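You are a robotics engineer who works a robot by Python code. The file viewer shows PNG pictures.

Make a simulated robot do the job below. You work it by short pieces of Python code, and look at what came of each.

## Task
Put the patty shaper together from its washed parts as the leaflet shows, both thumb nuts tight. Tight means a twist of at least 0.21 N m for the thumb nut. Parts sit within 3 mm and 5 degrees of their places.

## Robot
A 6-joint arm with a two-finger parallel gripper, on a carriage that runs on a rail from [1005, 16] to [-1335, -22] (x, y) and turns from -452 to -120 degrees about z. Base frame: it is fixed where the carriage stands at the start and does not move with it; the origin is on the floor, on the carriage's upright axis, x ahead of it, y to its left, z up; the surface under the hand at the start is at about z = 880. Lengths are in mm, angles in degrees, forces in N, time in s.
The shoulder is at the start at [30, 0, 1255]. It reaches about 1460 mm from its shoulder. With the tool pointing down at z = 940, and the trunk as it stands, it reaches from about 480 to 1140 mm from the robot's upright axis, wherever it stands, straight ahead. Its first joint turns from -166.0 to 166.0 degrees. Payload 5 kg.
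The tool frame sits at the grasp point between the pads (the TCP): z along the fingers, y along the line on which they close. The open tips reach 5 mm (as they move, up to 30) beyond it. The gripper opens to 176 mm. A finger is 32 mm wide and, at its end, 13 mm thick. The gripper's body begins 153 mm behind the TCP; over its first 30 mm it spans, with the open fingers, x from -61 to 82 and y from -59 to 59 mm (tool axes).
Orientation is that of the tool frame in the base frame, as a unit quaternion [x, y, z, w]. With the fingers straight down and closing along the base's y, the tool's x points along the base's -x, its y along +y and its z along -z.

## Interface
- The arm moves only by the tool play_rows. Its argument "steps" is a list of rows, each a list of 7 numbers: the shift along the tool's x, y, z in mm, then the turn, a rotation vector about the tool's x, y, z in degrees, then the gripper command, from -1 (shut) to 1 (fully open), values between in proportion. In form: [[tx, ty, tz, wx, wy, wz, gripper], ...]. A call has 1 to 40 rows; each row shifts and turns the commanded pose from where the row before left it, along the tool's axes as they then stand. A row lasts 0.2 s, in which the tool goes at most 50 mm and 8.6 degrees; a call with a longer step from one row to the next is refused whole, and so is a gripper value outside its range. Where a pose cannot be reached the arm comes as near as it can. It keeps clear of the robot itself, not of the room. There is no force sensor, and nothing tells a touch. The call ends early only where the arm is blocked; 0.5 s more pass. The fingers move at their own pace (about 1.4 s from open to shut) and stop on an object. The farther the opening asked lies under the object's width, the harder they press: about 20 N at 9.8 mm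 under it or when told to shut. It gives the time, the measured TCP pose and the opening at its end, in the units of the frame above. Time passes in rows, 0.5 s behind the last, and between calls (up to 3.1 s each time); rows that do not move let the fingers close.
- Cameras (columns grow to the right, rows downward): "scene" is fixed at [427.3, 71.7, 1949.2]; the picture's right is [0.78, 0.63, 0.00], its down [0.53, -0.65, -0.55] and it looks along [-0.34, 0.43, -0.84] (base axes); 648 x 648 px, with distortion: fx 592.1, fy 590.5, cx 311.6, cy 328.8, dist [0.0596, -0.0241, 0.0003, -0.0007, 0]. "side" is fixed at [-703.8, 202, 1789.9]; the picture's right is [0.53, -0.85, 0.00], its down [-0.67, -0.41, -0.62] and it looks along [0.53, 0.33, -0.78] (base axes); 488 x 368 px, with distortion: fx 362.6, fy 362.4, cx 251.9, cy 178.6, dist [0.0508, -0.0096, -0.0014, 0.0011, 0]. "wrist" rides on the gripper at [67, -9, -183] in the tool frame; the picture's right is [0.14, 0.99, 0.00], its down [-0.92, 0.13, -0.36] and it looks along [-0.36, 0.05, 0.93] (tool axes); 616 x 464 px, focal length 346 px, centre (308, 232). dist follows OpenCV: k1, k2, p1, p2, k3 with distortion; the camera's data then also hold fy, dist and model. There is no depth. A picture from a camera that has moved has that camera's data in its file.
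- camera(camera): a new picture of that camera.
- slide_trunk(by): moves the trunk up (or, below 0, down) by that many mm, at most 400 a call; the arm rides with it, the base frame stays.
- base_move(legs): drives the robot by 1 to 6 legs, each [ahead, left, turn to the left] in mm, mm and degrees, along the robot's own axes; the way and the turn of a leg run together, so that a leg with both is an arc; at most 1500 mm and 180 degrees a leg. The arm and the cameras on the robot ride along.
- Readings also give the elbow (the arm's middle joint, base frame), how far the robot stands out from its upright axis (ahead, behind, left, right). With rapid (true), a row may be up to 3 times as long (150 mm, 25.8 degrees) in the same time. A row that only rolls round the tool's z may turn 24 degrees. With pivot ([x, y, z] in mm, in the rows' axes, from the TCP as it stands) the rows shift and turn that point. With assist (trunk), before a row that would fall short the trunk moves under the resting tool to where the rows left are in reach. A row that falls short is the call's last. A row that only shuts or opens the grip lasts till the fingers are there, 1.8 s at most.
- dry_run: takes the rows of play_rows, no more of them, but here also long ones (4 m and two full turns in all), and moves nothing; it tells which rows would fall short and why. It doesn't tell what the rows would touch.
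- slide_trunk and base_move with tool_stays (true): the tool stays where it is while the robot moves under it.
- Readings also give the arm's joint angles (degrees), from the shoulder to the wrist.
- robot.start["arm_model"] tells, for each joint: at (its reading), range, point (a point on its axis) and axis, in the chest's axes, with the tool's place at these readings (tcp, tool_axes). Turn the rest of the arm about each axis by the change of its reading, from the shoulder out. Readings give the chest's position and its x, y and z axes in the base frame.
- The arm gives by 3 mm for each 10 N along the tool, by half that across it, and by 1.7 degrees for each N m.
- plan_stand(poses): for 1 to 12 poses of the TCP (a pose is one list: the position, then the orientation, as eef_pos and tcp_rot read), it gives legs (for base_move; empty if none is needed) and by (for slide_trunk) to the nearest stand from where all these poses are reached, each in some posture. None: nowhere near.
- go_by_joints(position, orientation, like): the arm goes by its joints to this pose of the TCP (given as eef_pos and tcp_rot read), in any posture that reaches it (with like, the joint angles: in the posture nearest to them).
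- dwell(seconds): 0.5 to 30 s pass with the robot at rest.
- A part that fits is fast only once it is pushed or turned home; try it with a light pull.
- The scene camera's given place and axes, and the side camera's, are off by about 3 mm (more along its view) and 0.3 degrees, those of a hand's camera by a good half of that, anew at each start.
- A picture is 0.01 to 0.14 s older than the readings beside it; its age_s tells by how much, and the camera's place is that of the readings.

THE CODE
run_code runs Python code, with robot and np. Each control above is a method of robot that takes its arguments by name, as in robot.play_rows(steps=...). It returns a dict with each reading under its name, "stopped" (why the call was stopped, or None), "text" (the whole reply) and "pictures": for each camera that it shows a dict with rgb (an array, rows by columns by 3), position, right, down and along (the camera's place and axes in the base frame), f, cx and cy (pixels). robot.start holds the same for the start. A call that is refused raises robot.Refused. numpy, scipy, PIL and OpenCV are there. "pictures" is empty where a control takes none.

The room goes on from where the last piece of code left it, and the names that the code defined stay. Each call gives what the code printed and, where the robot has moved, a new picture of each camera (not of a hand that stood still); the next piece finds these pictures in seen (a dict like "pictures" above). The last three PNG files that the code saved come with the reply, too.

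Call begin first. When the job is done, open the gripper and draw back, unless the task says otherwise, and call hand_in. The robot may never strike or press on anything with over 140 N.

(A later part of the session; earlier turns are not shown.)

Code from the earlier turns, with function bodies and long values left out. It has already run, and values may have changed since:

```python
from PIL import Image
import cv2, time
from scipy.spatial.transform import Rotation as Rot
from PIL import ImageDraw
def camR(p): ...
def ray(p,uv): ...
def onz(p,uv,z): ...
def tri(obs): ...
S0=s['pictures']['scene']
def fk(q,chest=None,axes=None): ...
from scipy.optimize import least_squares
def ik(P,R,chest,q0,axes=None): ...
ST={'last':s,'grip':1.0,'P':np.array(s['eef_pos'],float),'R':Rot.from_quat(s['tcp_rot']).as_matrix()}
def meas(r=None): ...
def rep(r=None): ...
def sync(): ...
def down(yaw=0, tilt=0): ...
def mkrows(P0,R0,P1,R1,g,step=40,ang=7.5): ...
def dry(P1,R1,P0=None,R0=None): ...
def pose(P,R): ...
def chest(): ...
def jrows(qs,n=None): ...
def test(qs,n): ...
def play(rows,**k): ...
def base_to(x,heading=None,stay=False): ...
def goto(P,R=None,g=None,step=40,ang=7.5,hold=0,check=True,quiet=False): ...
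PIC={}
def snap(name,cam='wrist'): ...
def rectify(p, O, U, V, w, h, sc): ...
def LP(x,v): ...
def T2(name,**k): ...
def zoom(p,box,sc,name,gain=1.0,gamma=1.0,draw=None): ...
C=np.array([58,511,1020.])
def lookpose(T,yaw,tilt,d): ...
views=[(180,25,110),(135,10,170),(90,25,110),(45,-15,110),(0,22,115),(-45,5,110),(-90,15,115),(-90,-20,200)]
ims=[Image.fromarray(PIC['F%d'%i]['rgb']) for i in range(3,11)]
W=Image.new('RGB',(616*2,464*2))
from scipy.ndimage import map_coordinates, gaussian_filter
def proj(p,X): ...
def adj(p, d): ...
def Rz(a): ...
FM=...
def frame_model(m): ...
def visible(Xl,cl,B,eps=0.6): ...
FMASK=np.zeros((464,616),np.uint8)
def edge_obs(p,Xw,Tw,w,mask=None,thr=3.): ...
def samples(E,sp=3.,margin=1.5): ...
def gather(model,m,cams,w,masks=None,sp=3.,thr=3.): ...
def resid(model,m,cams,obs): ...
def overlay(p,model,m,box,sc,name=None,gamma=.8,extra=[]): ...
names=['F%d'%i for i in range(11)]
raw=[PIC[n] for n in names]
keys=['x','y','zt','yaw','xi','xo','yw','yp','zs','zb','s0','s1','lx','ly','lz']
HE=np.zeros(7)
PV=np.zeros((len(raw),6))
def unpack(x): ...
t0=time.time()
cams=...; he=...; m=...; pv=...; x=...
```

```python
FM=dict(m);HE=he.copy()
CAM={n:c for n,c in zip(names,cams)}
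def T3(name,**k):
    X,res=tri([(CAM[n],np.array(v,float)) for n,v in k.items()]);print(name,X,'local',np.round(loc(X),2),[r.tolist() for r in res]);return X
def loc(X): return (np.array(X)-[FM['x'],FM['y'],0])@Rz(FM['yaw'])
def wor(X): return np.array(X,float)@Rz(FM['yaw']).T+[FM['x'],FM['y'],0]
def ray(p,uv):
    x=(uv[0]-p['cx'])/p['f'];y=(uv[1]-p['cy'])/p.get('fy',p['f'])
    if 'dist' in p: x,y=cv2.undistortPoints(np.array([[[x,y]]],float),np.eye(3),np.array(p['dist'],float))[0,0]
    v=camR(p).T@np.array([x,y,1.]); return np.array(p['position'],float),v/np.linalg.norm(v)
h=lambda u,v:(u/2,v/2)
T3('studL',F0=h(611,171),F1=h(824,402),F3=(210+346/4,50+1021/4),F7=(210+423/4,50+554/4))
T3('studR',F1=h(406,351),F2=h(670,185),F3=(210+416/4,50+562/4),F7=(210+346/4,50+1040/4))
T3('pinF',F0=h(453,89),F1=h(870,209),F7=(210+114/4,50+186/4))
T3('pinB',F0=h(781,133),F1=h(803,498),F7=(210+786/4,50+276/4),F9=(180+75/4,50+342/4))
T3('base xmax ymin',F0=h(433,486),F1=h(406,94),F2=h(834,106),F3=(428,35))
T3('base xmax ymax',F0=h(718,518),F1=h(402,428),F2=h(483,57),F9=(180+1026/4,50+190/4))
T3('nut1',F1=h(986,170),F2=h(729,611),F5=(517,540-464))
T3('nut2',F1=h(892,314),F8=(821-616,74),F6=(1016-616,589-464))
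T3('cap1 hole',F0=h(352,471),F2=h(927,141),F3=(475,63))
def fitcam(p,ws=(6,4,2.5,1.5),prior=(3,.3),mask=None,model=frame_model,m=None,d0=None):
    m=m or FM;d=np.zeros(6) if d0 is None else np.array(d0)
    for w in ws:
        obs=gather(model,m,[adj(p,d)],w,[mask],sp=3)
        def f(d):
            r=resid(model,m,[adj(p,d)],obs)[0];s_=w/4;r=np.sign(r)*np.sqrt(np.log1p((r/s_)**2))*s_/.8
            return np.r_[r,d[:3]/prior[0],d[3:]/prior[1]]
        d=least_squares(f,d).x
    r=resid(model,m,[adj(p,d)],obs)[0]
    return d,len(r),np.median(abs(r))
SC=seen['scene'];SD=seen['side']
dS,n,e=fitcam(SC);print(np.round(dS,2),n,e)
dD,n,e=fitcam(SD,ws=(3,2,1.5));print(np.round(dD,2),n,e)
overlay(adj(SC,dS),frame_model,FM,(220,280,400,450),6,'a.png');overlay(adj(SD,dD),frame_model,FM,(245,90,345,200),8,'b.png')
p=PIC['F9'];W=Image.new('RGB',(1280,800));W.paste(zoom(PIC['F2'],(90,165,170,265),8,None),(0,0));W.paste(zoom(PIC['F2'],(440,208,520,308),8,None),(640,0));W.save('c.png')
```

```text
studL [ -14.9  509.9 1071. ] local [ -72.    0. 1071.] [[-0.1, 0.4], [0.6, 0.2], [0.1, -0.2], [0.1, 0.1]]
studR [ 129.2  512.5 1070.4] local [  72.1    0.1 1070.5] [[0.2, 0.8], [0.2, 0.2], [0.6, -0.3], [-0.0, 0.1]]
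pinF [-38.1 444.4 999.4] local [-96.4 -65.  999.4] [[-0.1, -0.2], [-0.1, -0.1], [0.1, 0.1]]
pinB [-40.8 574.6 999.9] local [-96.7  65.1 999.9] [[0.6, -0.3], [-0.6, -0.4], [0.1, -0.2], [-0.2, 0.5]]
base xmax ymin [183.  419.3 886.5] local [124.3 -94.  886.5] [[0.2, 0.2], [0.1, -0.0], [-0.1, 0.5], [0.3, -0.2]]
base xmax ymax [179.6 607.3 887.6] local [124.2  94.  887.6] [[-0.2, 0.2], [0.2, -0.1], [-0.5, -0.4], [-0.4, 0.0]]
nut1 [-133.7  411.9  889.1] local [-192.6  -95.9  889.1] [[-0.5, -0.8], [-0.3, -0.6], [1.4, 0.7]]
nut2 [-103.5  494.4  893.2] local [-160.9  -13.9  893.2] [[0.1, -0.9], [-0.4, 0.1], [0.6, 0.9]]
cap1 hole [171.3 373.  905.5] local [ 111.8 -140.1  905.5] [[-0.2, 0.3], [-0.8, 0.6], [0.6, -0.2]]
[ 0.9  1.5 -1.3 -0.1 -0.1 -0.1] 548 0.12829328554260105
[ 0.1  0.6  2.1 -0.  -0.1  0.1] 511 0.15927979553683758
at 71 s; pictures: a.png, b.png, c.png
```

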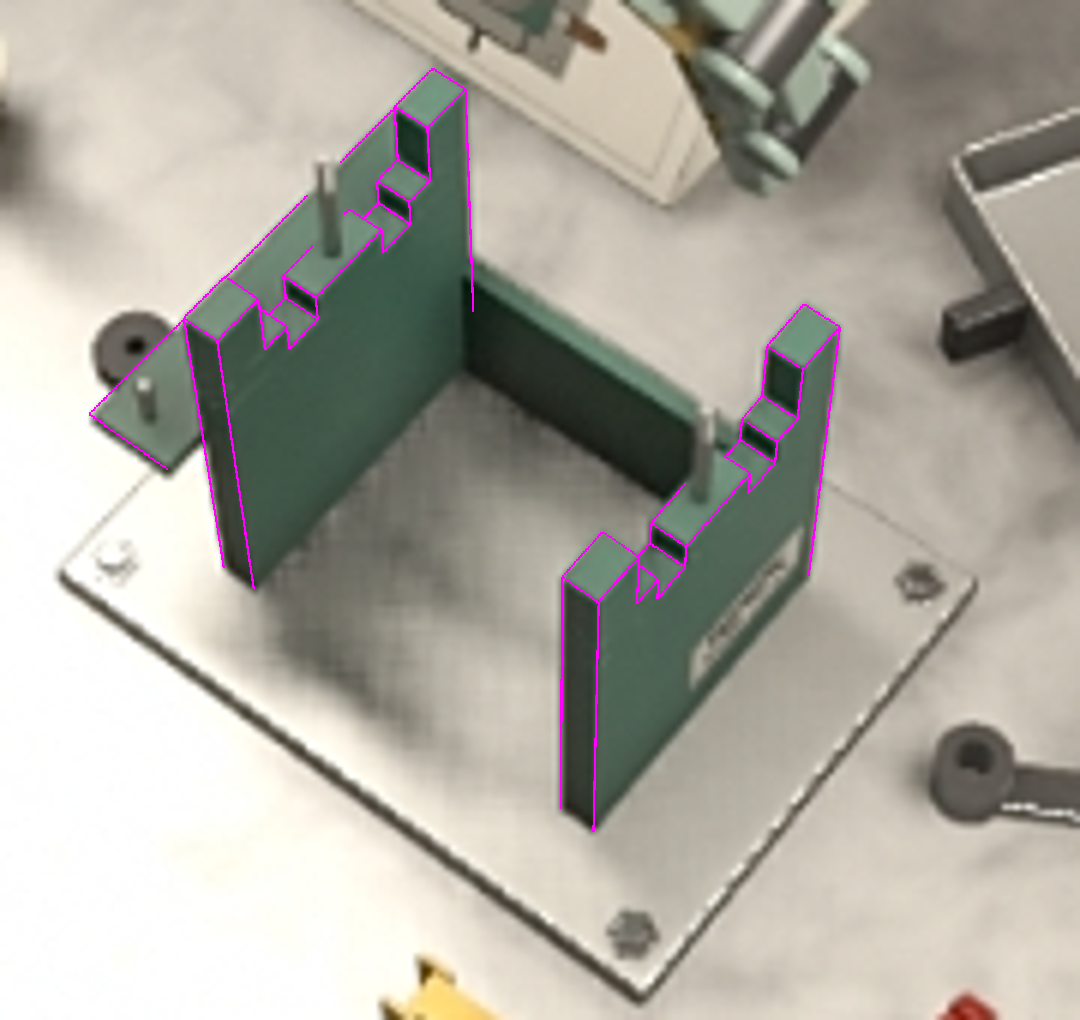

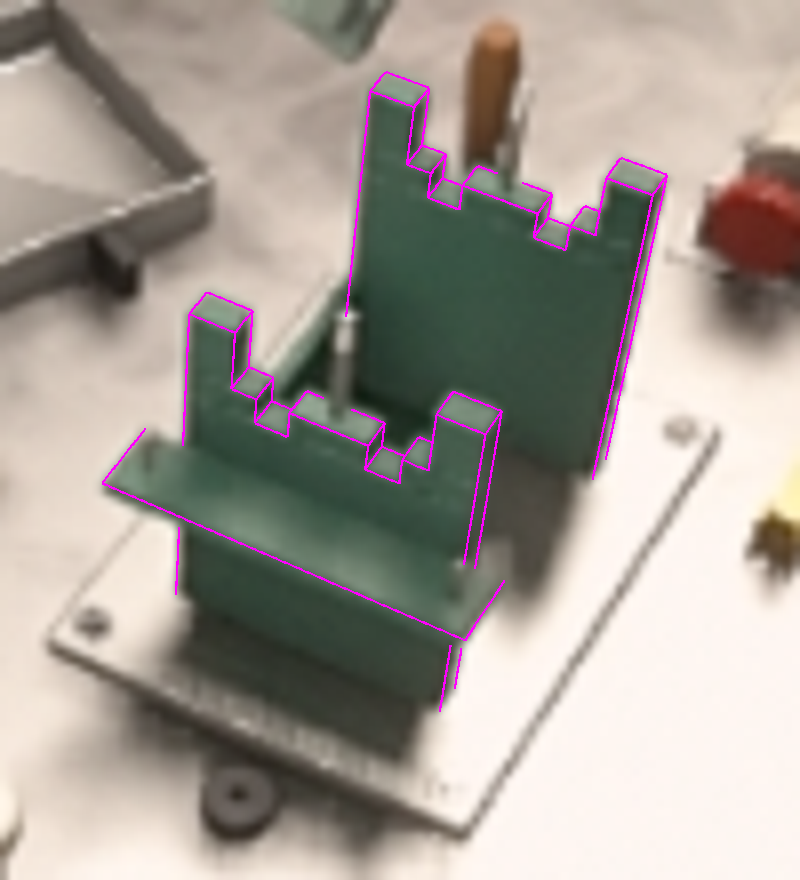

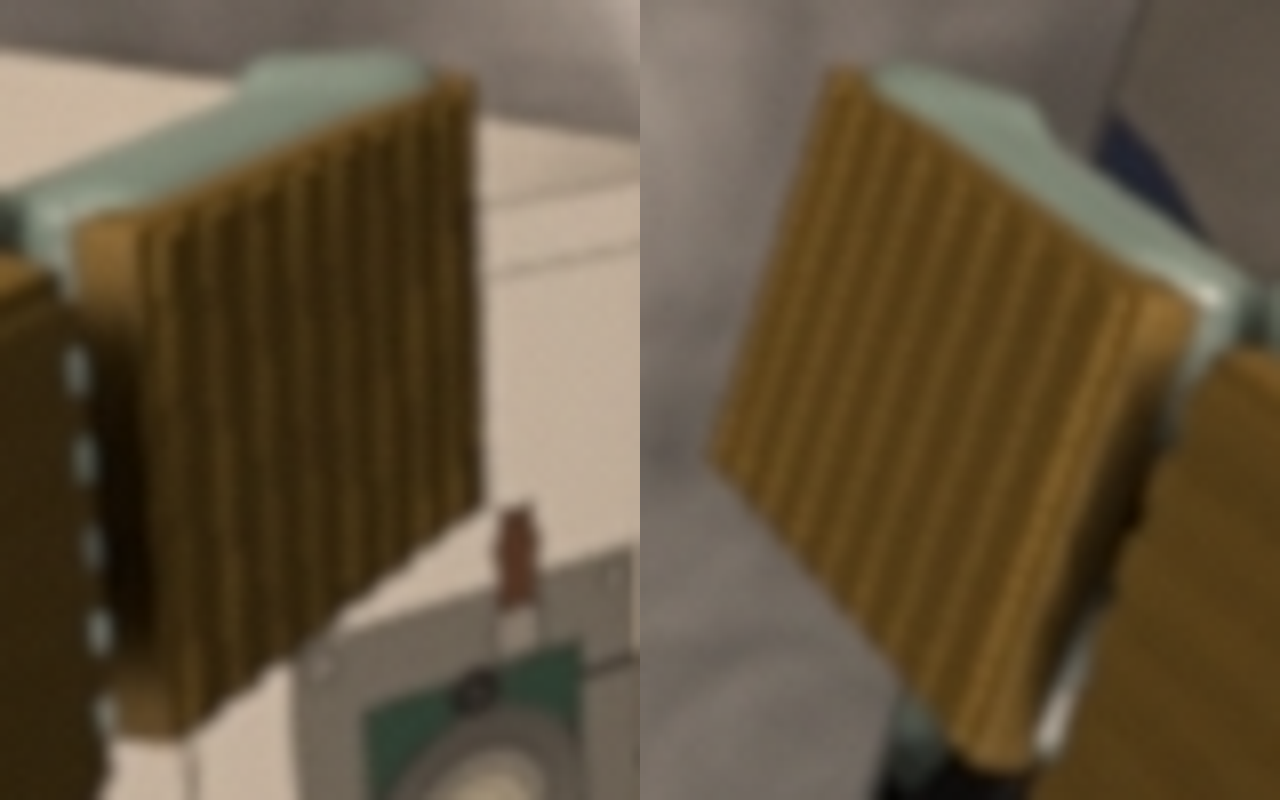

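```python
MR=Rot.from_matrix([ (camR(c)@p['tcp'][1]).T for p,c in zip(raw,cams)]).mean().as_matrix()  # columns: camera axes in the tool frame
MP=np.mean([p['tcp'][1].T@(c['position']-p['tcp'][0]) for p,c in zip(raw,cams)],0)
TC=dict(position=MP,right=MR[:,0],down=MR[:,1],along=MR[:,2],f=cams[0]['f'],cx=308.,cy=232.)
print(MP,MR)
def ony(p,uv,y):
    o,v=ray(p,uv);return o+v*(y-o[1])/v[1]
for uv,y in [((149.4,174.4),-88),((150.9,228.1),-88),((463.8,216.1),88),((448.5,265.5),88),((90+150/8,165+225/8),-88),((90+185/8,165+735/8),-88),((440+490/8,208+290/8),88),((440+370/8,208+765/8),88)]: print(ony(TC,uv,y))
def grip(g,n=1):
    ST['grip']=float(g);ok=play([[0,0,0,0,0,0,float(g)]]*n);return ST['last']['opening']
def G(w): return float(np.clip(w/88.-1,-1,1))
goto([120,470,1150],down(0,0))
W=Image.new('RGB',(1500,1200))
for i,w in enumerate([120,80,50,30,15,0]):
    o=grip(G(w),2);p=snap('G%d'%w);p['open']=o;print(w,o)
    W.paste(zoom(p,(190,150,440,290),3,None).crop((0,10,750,410)),(750*(i%2),400*(i//2)))
W.save('a.png')
```

```text
[  66.9   -8.7 -183. ] [[ 0.1 -0.9 -0.4]
 [ 1.   0.1  0.1]
 [-0.  -0.4  0.9]]
[ 16.6 -88.    2. ]
[-14.6 -88.    1.9]
[16.6 88.   3. ]
[-14.8  88.    2.4]
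[ 17.1 -88.  -38.9]
[-13.3 -88.  -39.1]
[ 16.8  88.  -37.7]
[-12.1  88.  -42.7]
t 74.6 pos [ 120.5  470.4 1148. ] cmd [ 120.  470. 1150.] drot [0.11, 0.11, 0.34] open 176.1 q [22.9, 26.1, 0.0, 114.8, 0.2, 39.1, 42.5] stop None
120 119.8
80 80.2
50 50.0
30 29.6
15 14.7
0 0.0
at 81 s; pictures: scene, wrist, side, a.png
```

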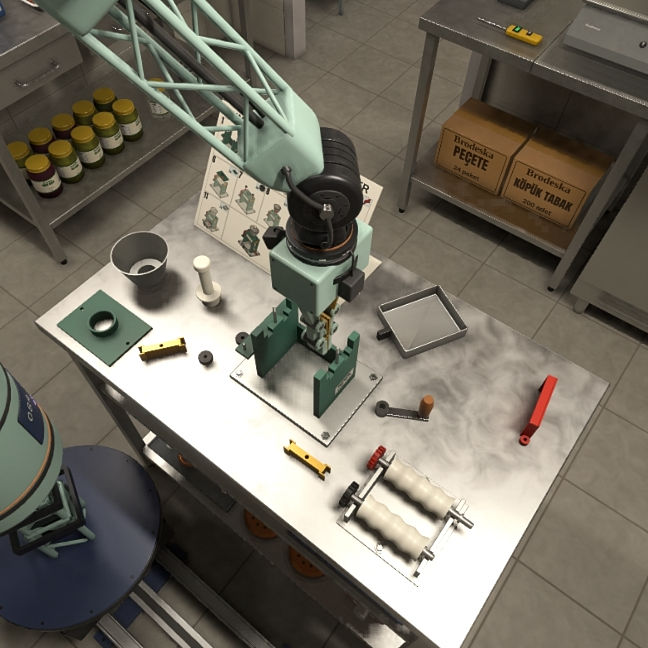

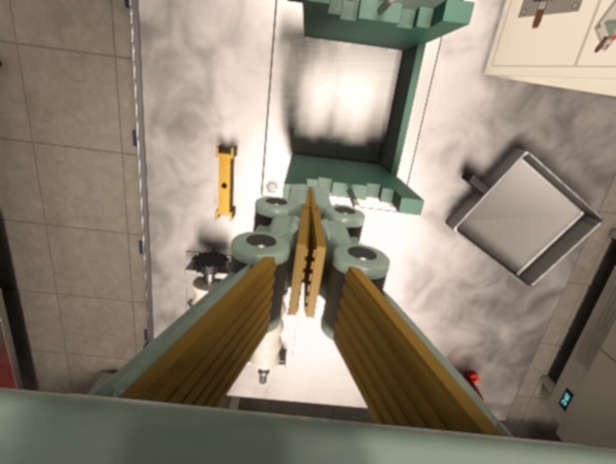

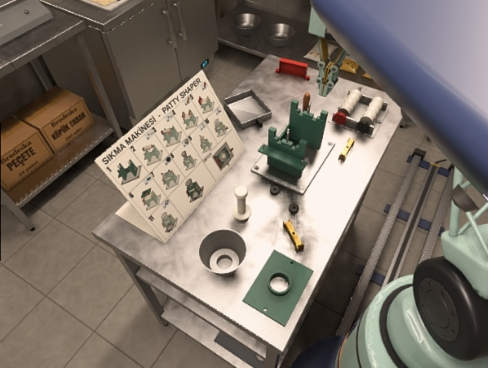

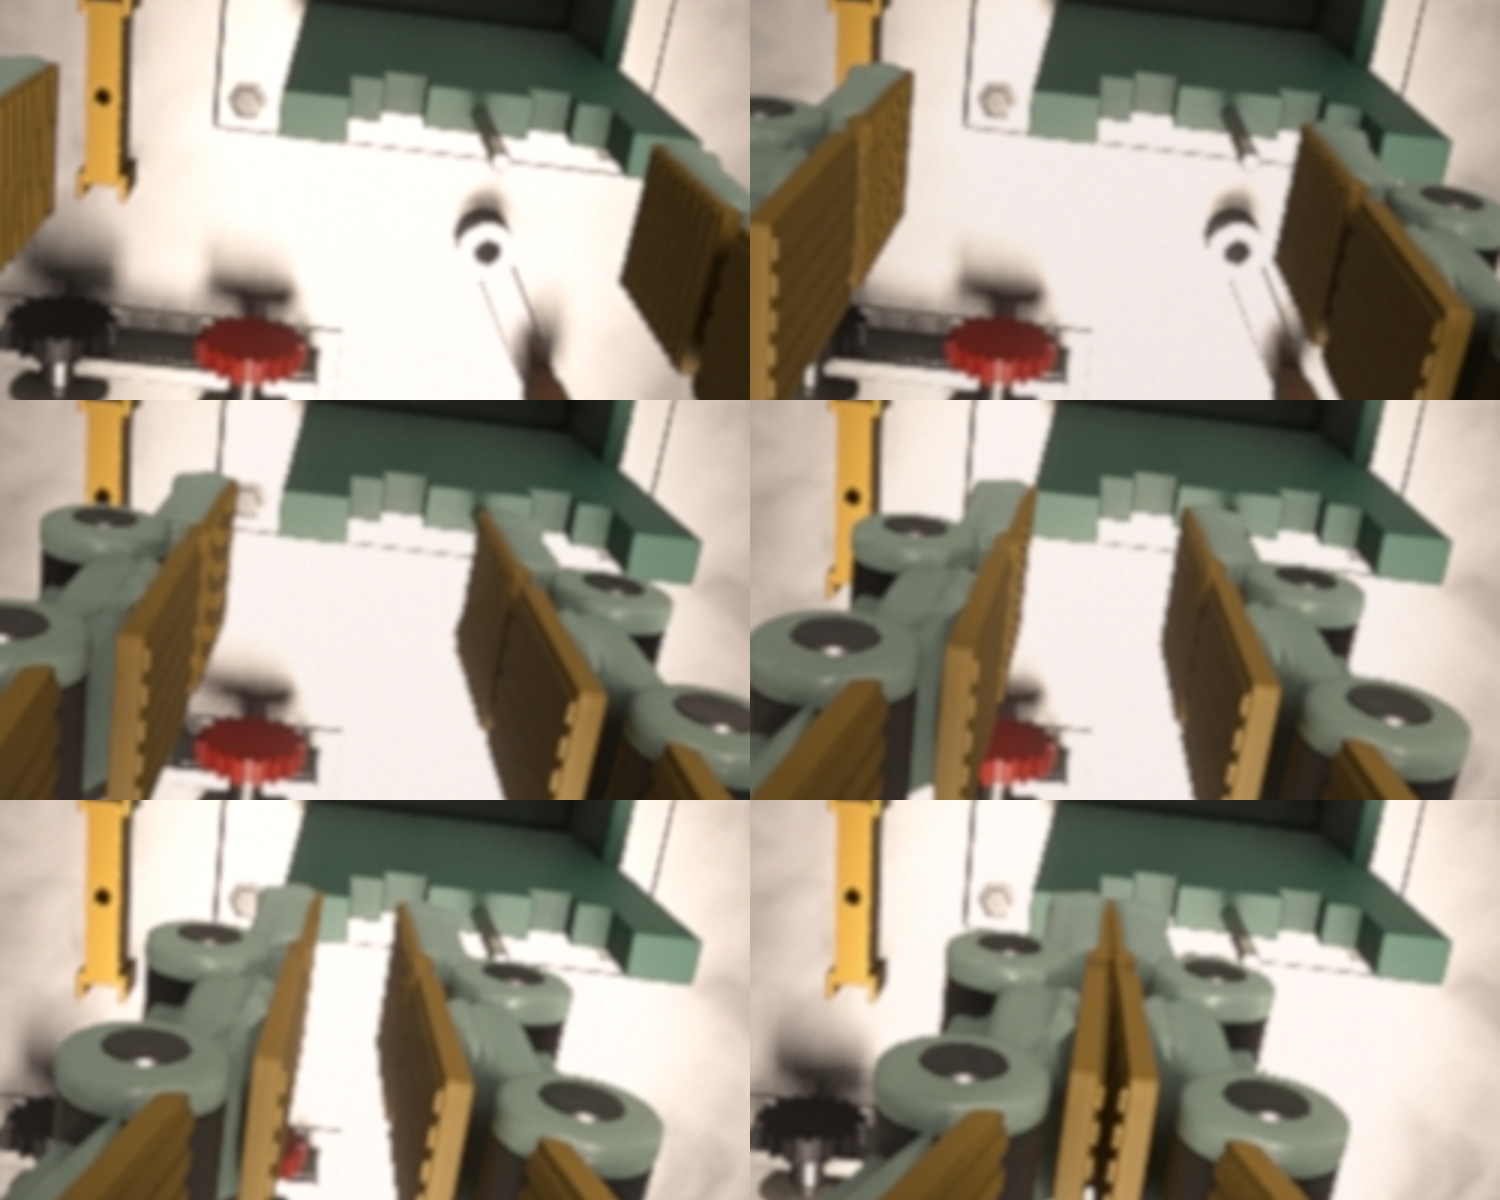

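```python
def onx(p,uv,x):
    o,v=ray(p,uv);return o+v*(x-o[0])/v[0]
f=lambda X,Y:(190+X/3,150+(Y+10)/3)
for w,pts in [(120,[(57,66),(652,146)]),(80,[(163,71),(555,124)]),(50,[(237,81),(481,111)]),(30,[(285,87),(436,107)]),(15,[(321,92),(400,104)]),(0,[(361,100)])]:
    print(w,[onx(TC,f(*p),16.5) for p in pts],[ony(TC,f(*p),y) for p,y in zip(pts,(-w/2,w/2))] if w>40 else '')
print('knuckle',[onx(TC,f(*p),18) for p in [(146,135),(210,132),(572,185),(55,265),(145,245),(663,330)]])
def wsnap(name):
    p=snap(name);c=adj(p,HE);CAM[name]=c;return c
def tool_of(c):
    R=camR(c).T@MR.T;return c['position']-R@MP,R
grip(1)
goto([367,412,1040],down(0,0),hold=2);wsnap('R0');print(tool_of(CAM['R0'])[0])
goto([367,412,1040],down(90,0),hold=2);wsnap('R1');print(tool_of(CAM['R1'])[0])
goto([400,412,1020],down(180,15),hold=2);wsnap('R2');print(tool_of(CAM['R2'])[0])
for n,k in zip('abc',('R0','R1','R2')): zoom(CAM[k],(130,0,490,330),4,n+'.png')
```

```text
120 [array([ 16.5, -60.2,  18.1]), array([16.5, 59.3, 18.3])] [array([ 16.7, -60. ,  17.2]), array([16. , 60. , 20.3])]
80 [array([ 16.5, -40.8,  25.7]), array([16.5, 40.7, 25.8])] [array([ 17.7, -40. ,  20.9]), array([17.2, 40. , 22.7])]
50 [array([ 16.5, -25.6,  25.8]), array([16.5, 25.4, 28.4])] [array([ 18.3, -25. ,  18.2]), array([17.1, 25. , 25.9])]
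30 [array([ 16.5, -15.8,  26.2]), array([16.5, 15.7, 26.6])] 
15 [array([16.5, -8.3, 26.1]), array([16.5,  8.1, 25. ])] 
0 [array([16.5, -0. , 23.9])] 
knuckle [array([ 18. , -35. , -24.4]), array([ 18. , -25.6, -18.1]), array([ 18. ,  34.6, -20.9]), array([ 18. , -35.3, -77.2]), array([ 18. , -26.9, -68.4]), array([ 18. ,  34.8, -74.2])]
t 84.5 pos [ 367.1  414.2 1037.6] cmd [ 367.  412. 1040.] drot [0.11, 0.11, 0.23] open 175.7 q [37.5, 43.5, 0.0, 95.0, 0.2, 41.5, 28.0] stop None
[ 366.4  414.2 1038.7]
t 87.5 pos [ 367.8  412.7 1038.4] cmd [ 367.  412. 1040.] drot [-0.08, 0.24, 0.16] open 175.7 q [37.7, 43.6, 0.0, 94.9, 0.1, 41.7, -61.8] stop None
[ 367.2  413.  1038. ]
t 90.6 pos [ 399.9  410.9 1020.1] cmd [ 400.  412. 1020.] drot [-0.07, 0.51, 0.36] open 175.7 q [41.2, 53.0, 0.0, 77.3, 7.1, 64.0, -159.5] stop None
[ 400.2  412.7 1019.3]
at 91 s; pictures: scene, wrist, side, a.png, b.png, c.png
```

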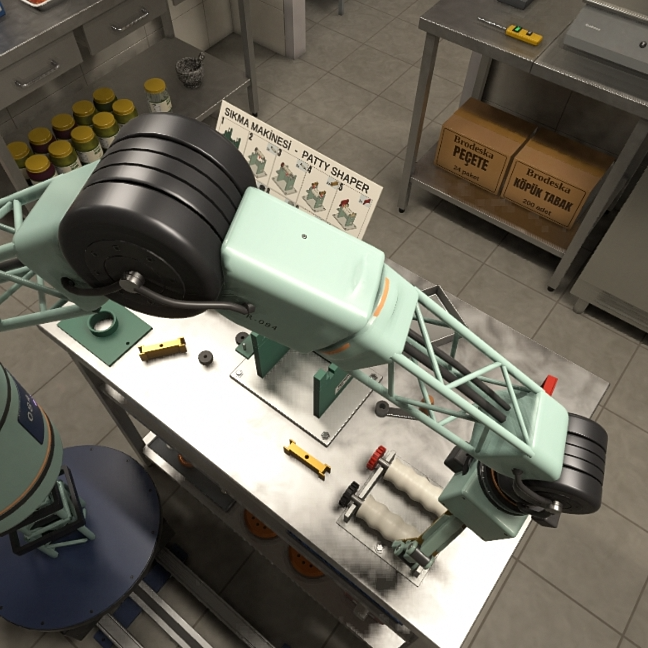

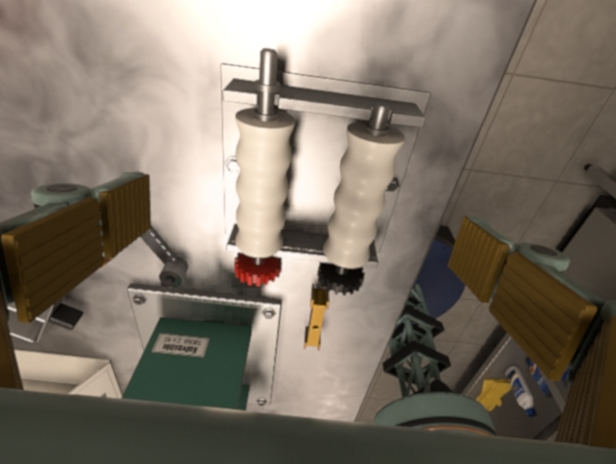

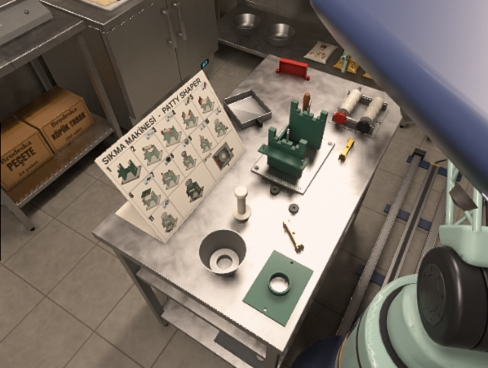

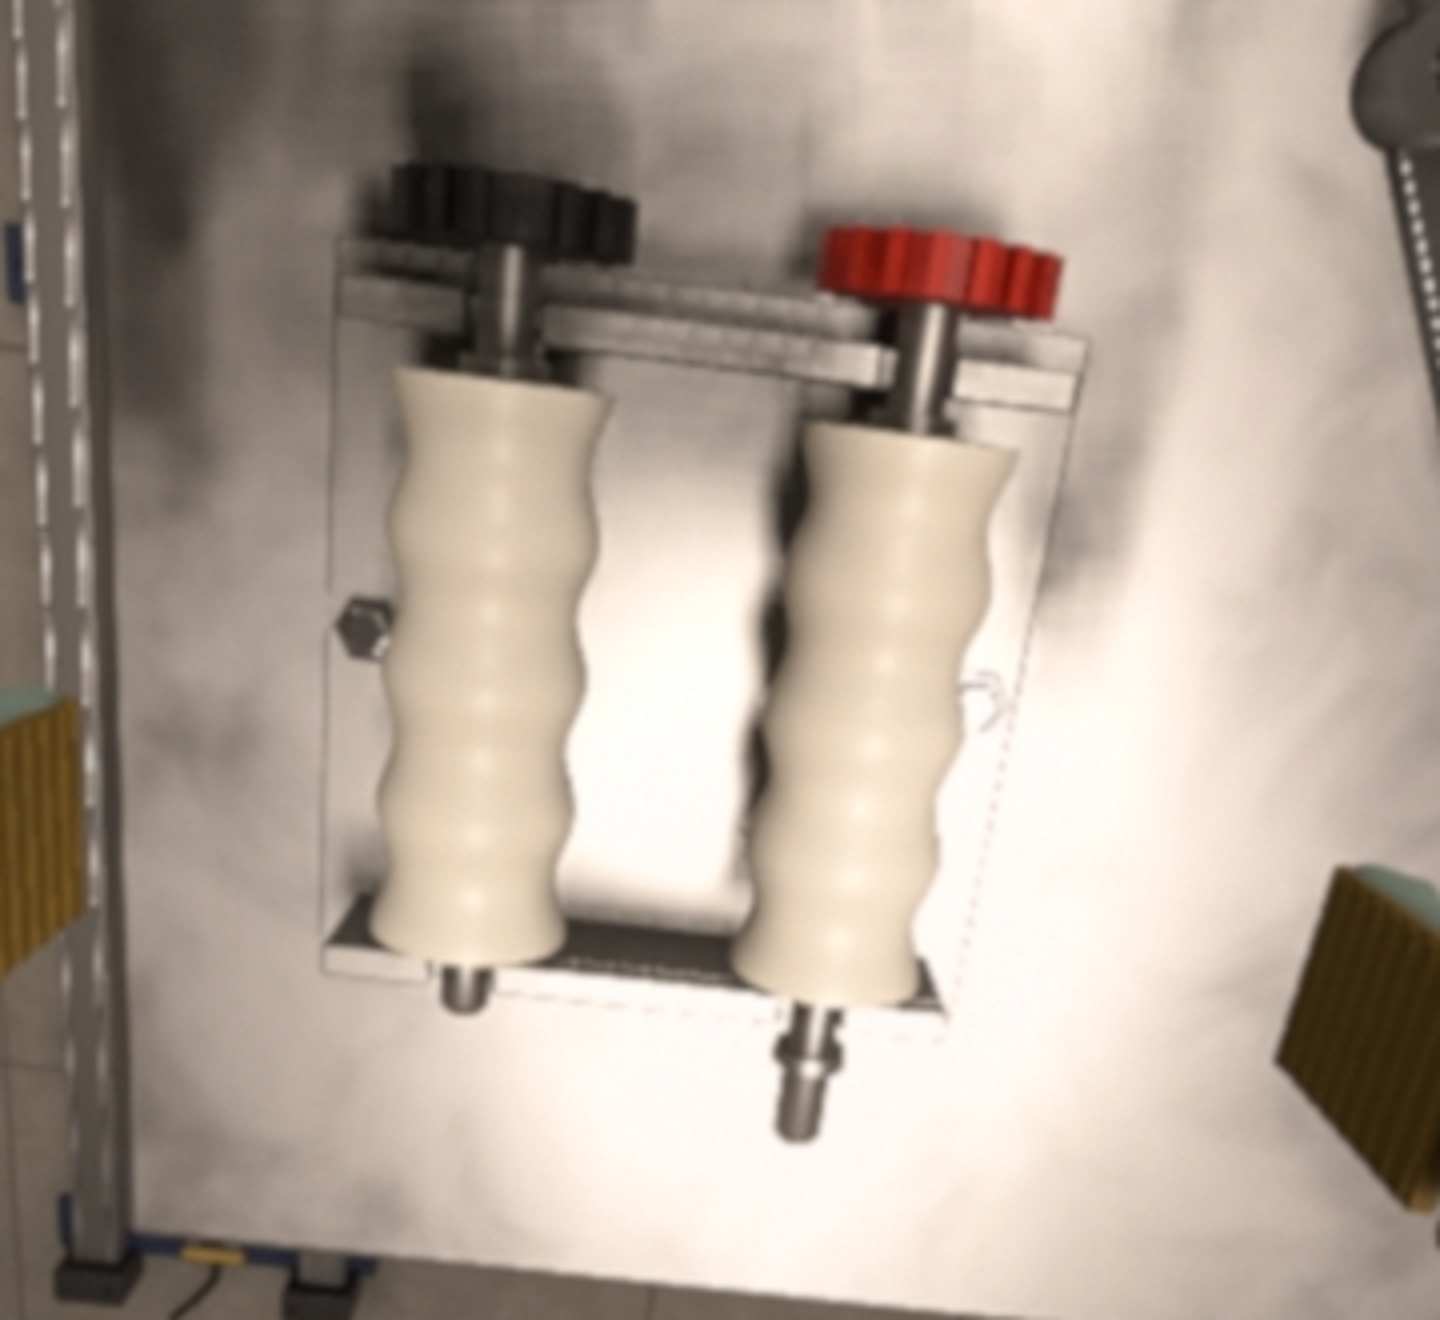

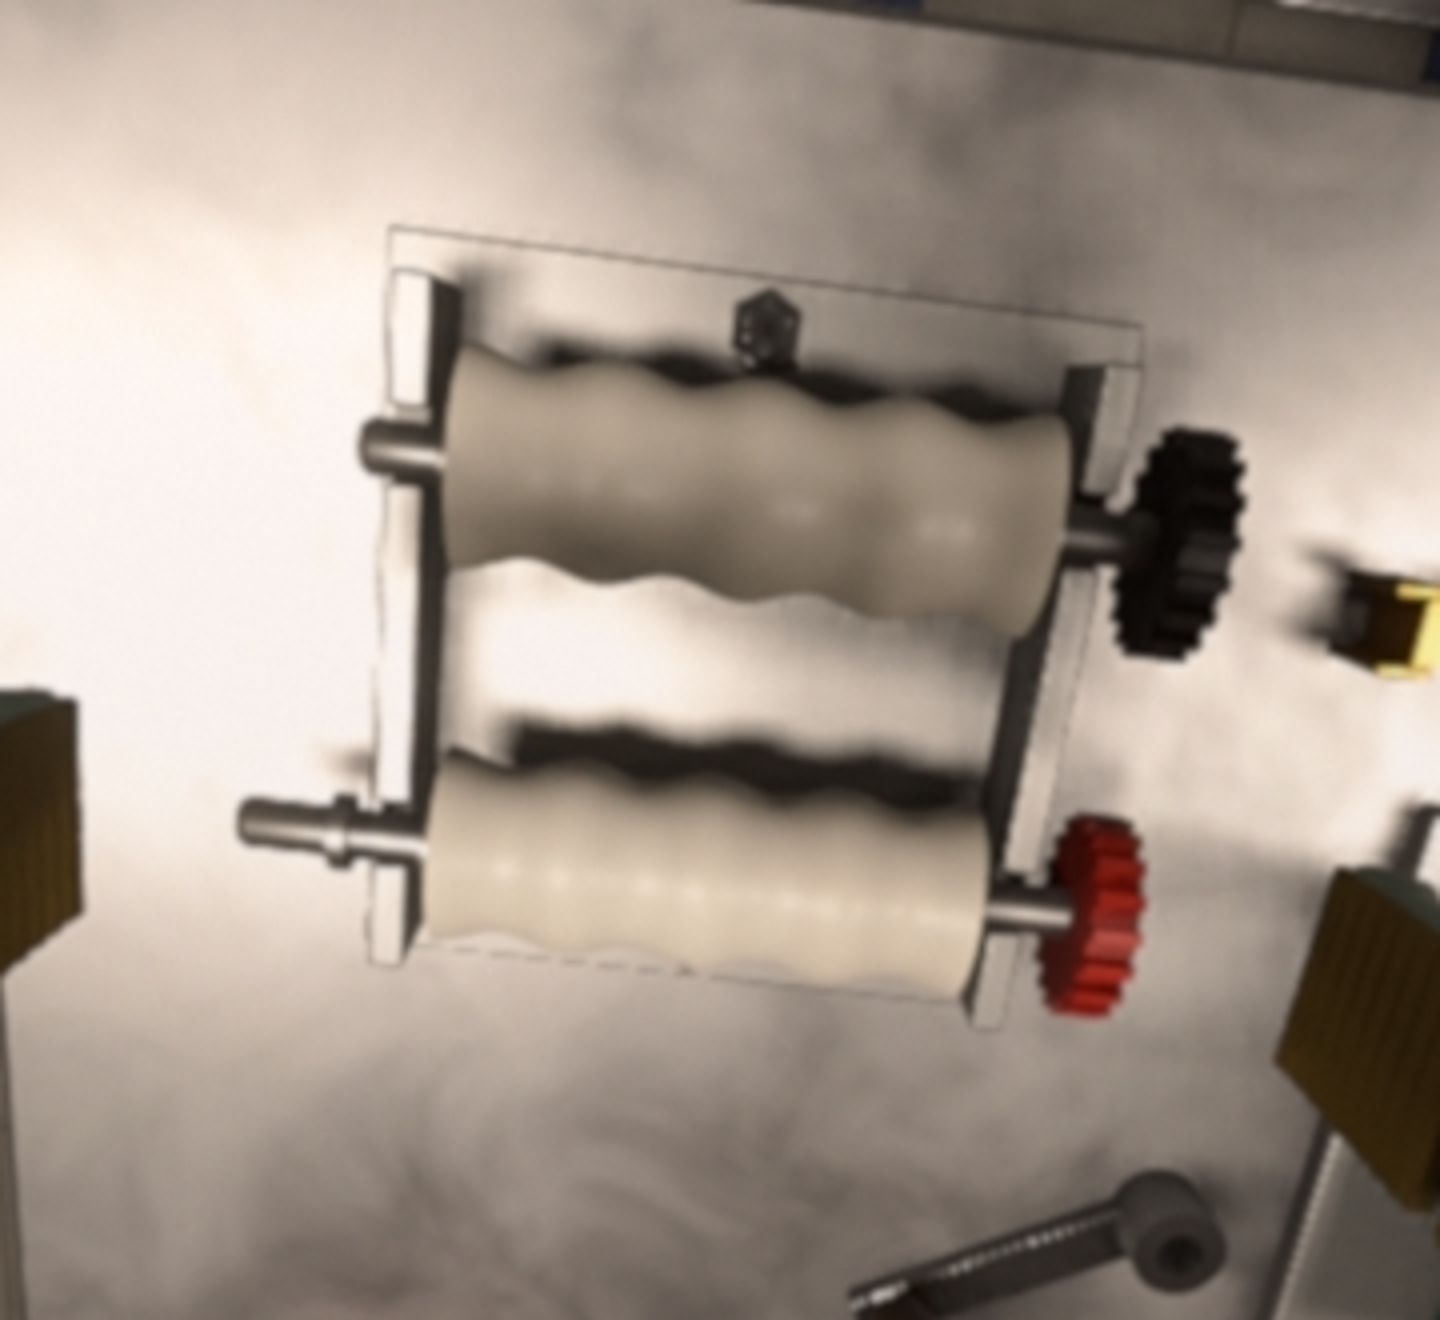

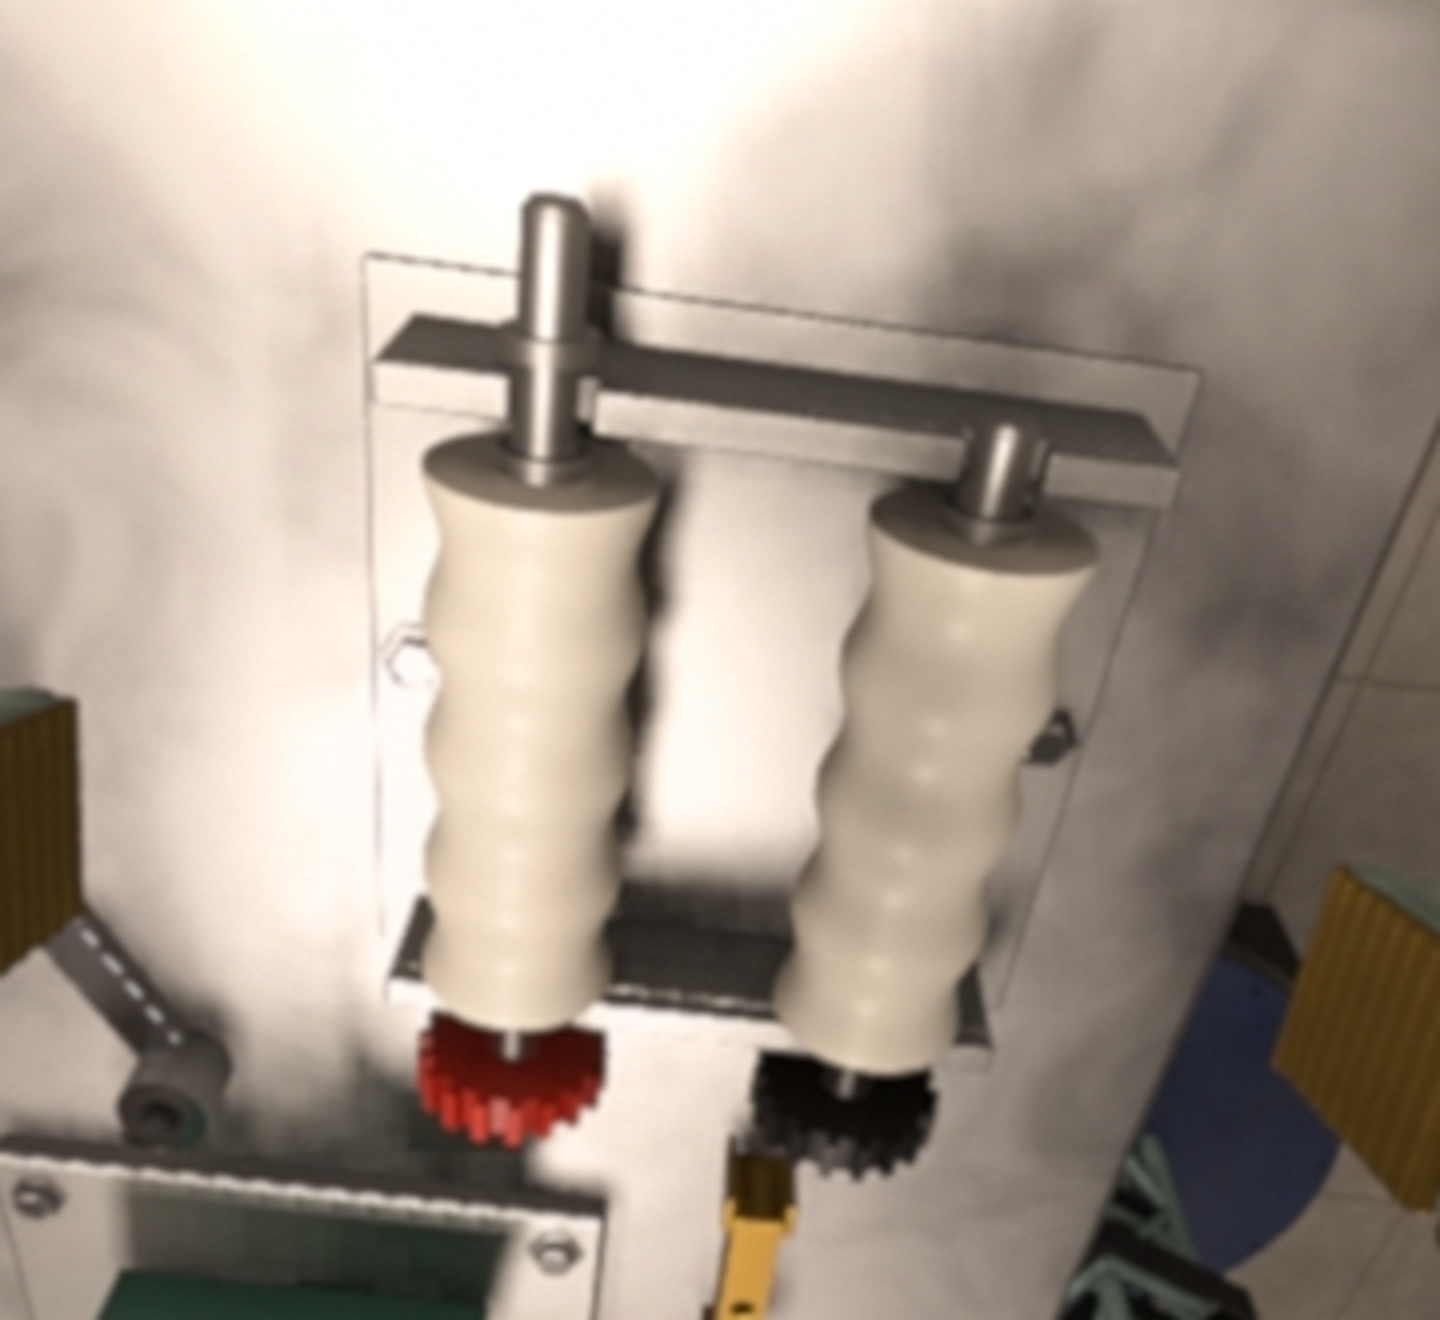

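```python
q=lambda X,Y:(130+X/4,Y/4)
T3('blk shaft end',R0=q(465,1003),R1=q(366,446),R2=q(1010,428))
T3('red shaft end',R0=q(797,1130),R1=q(243,818),R2=q(555,207))
T3('blk body right c',R0=q(467,925),R1=q(452,458),R2=q(985,530))
T3('red body right c',R0=q(826,968),R1=q(440,845),R2=q(540,471))
T3('blk body left c',R0=q(505,381),R1=q(1043,526),R2=q(866,1022))
T3('red body left c',R0=q(911,437),R1=q(968,905),R2=q(518,985))
T3('blk gear c',R0=q(515,214),R1=q(1178,545),R2=q(844,1105))
T3('red gear c',R0=q(941,272),R1=q(1092,915),R2=q(512,1075))
def rev_pts(cam,O,a,segs,circs):
    # segs: list of (s array, r array, dr/ds array); circs: list of (s,r,face sign, n)
    X=[];T=[];V=[];c=cam['position']-O;cs=c@a;cr=c-cs*a;D=np.linalg.norm(cr);e1=cr/D;e2=np.cross(a,e1)
    for s_,r_,dr in segs:
        co=(r_+dr*(cs-s_))/D;ok=np.abs(co)<.95;co=np.clip(co,-.95,.95);si=np.sqrt(1-co**2)
        for sg in(-1,1):
            rad=co[:,None]*e1+sg*si[:,None]*e2
            X.append(O+s_[:,None]*a+r_[:,None]*rad);T.append(a+dr[:,None]*rad);V.append(ok)
    for s_,r_,sgn,n in circs:
        th=np.arange(n)*2*np.pi/n;rad=np.cos(th)[:,None]*e1+np.sin(th)[:,None]*e2
        X.append(O+s_*a+r_*rad);T.append(np.cross(a,rad));V.append((np.cos(th)>r_/D+.15)|((cs-s_)*sgn>.25*D) if sgn else np.ones(n,bool))
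    T=np.vstack(T);return np.vstack(X),T/np.linalg.norm(T,axis=1)[:,None],np.concatenate(V)
def axis_of(m): 
    y,p=np.radians(m['yaw']),np.radians(m.get('pitch',0));return np.array([np.cos(y)*np.cos(p),np.sin(y)*np.cos(p),np.sin(p)])
def roller_pts(m,cam):
    O=np.array([m['x'],m['y'],m['z']]);a=axis_of(m);L=m['L']/2
    s_=np.linspace(-L+3,L-3,50);k=2*np.pi/(L/2)
    r=m['r']-m['dr']*np.abs(np.sin(k*s_/2))**m.get('e',1.5)
    f=lambda s:m['r']-m['dr']*np.abs(np.sin(k*s/2))**m.get('e',1.5)
    dr=(f(s_+.3)-f(s_-.3))/.6
    segs=[(s_,r,dr)]
    ss=np.linspace(L+8,m['end']-3,8);segs.append((ss,ss*0+m['rs'],ss*0))
    ss=np.linspace(-L-12,-L-22,5);segs.append((ss,ss*0+m['rs'],ss*0))
    return rev_pts(cam,O,a,segs,[(L,m['r'],0,1),(L,m['r'],1,48),(-L,m['r'],-1,48)])
def pfit(ptsf,m,keys,cams,ws=(5,3,2,1.5),masks=None,prior={},thr=3.,verbose=True):
    m=dict(m);m0=dict(m)
    for w in ws:
        obs=[]
        for j,c in enumerate(cams):
            X,T,V=ptsf(m,c);ok,uv,n=edge_obs(c,X,T,w,masks[j] if masks else None,thr);ok&=V;obs.append((ok,uv[ok],n[ok]))
        def rr(x):
            mm=dict(m);mm.update(zip(keys,x))
            return np.concatenate([((proj(c,ptsf(mm,c)[0][ok])-uv)*n).sum(1) for c,(ok,uv,n) in zip(cams,obs)])
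        def f(x):
            r=rr(x);s_=w/4;r=np.sign(r)*np.sqrt(np.log1p((r/s_)**2))*s_/.5
            return np.r_[r,[(v-m0[k])/prior.get(k,20.) for k,v in zip(keys,x)]]
        x=least_squares(f,[float(m[k]) for k in keys],max_nfev=25).x;m.update(zip(keys,map(float,x)))
    r=rr(x)
    if verbose: print({k:round(m[k],2) for k in keys},'n',len(r),'med',round(float(np.median(abs(r))),2))
    return m
def pover(c,items,box,sc,name=None,gamma=.8,gain=1.):
    im=zoom(c,box,sc,None,gamma=gamma,gain=gain);d=ImageDraw.Draw(im)
    for (ptsf,m),col in zip(items,[(255,0,255),(0,200,255),(0,255,0),(255,128,0)]*3):
        X,T,V=ptsf(m,c)
        for u in (proj(c,X[V])-box[:2])*sc: d.ellipse([u[0]-1,u[1]-1,u[0]+1,u[1]+1],fill=col)
    if name: im.save(name)
    return im
```

```text
blk shaft end [443.5 366.6 920.6] local [ 383.8 -151.2  920.6] [[0.1, 0.3], [0.6, 0.1], [0.3, -0.2]]
red shaft end [467.6 451.1 918.9] local [409.4 -67.2 918.9] [[0.1, 0.4], [0.8, 0.5], [0.9, -0.6]]
blk body right c [424.5 366.1 920.5] local [ 364.9 -151.4  920.5] [[0.6, 1.4], [2.2, -0.3], [0.6, -0.6]]
red body right c [422.8 450.8 920.1] local [364.6 -66.7 920.1] [[0.2, 0.4], [0.7, 0.2], [0.6, -0.3]]
blk body left c [303.4 364.  924.4] local [ 243.7 -151.4  924.4] [[-0.6, -0.5], [-0.3, 1.3], [0.6, -0.2]]
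red body left c [302.5 447.2 926.4] local [244.2 -68.2 926.4] [[0.5, -0.3], [-0.3, 0.4], [0.9, -0.0]]
blk gear c [273.6 363.5 922.3] local [ 213.8 -151.3  922.3] [[-0.1, 0.1], [0.3, 0.6], [0.5, -0.2]]
red gear c [272.3 447.1 924.6] local [214.  -67.8 924.6] [[-0.0, 0.2], [0.6, 1.3], [1.1, -0.5]]
at 91 s; pictures: none, as the robot has not moved
```

```python
cs=[CAM[k] for k in('R0','R1','R2')]+[adj(S0,dS)]
mk=[FMASK]*3+[None]
RB=dict(x=364,y=365,z=921.5,yaw=1.,pitch=-.5,L=122,r=22,dr=3,rs=6,end=79,e=1.5)
RR=dict(RB,x=362.5,y=449,z=922.5,pitch=-1.5,end=105)
ks=['x','y','z','yaw','pitch','L','r','dr','rs']
RB=pfit(roller_pts,RB,ks,cs,masks=mk,ws=(4,3,2,1.5));RR=pfit(roller_pts,RR,ks,cs,masks=mk,ws=(4,3,2,1.5))
for n,k in zip('abc',('R0','R1','R2')): pover(CAM[k],[(roller_pts,RB),(roller_pts,RR)],(180,30,460,310),4,n+'.png')
```

```text
{'x': 363.91, 'y': 365.27, 'z': 920.21, 'yaw': 1.03, 'pitch': -0.26, 'L': 120.75, 'r': 22.32, 'dr': 3.22, 'rs': 6.29} n 591 med 0.34
{'x': 362.54, 'y': 449.11, 'z': 920.3, 'yaw': 1.3, 'pitch': -0.43, 'L': 120.64, 'r': 22.31, 'dr': 3.25, 'rs': 5.89} n 540 med 0.34
at 91 s; pictures: a.png, b.png, c.png
```

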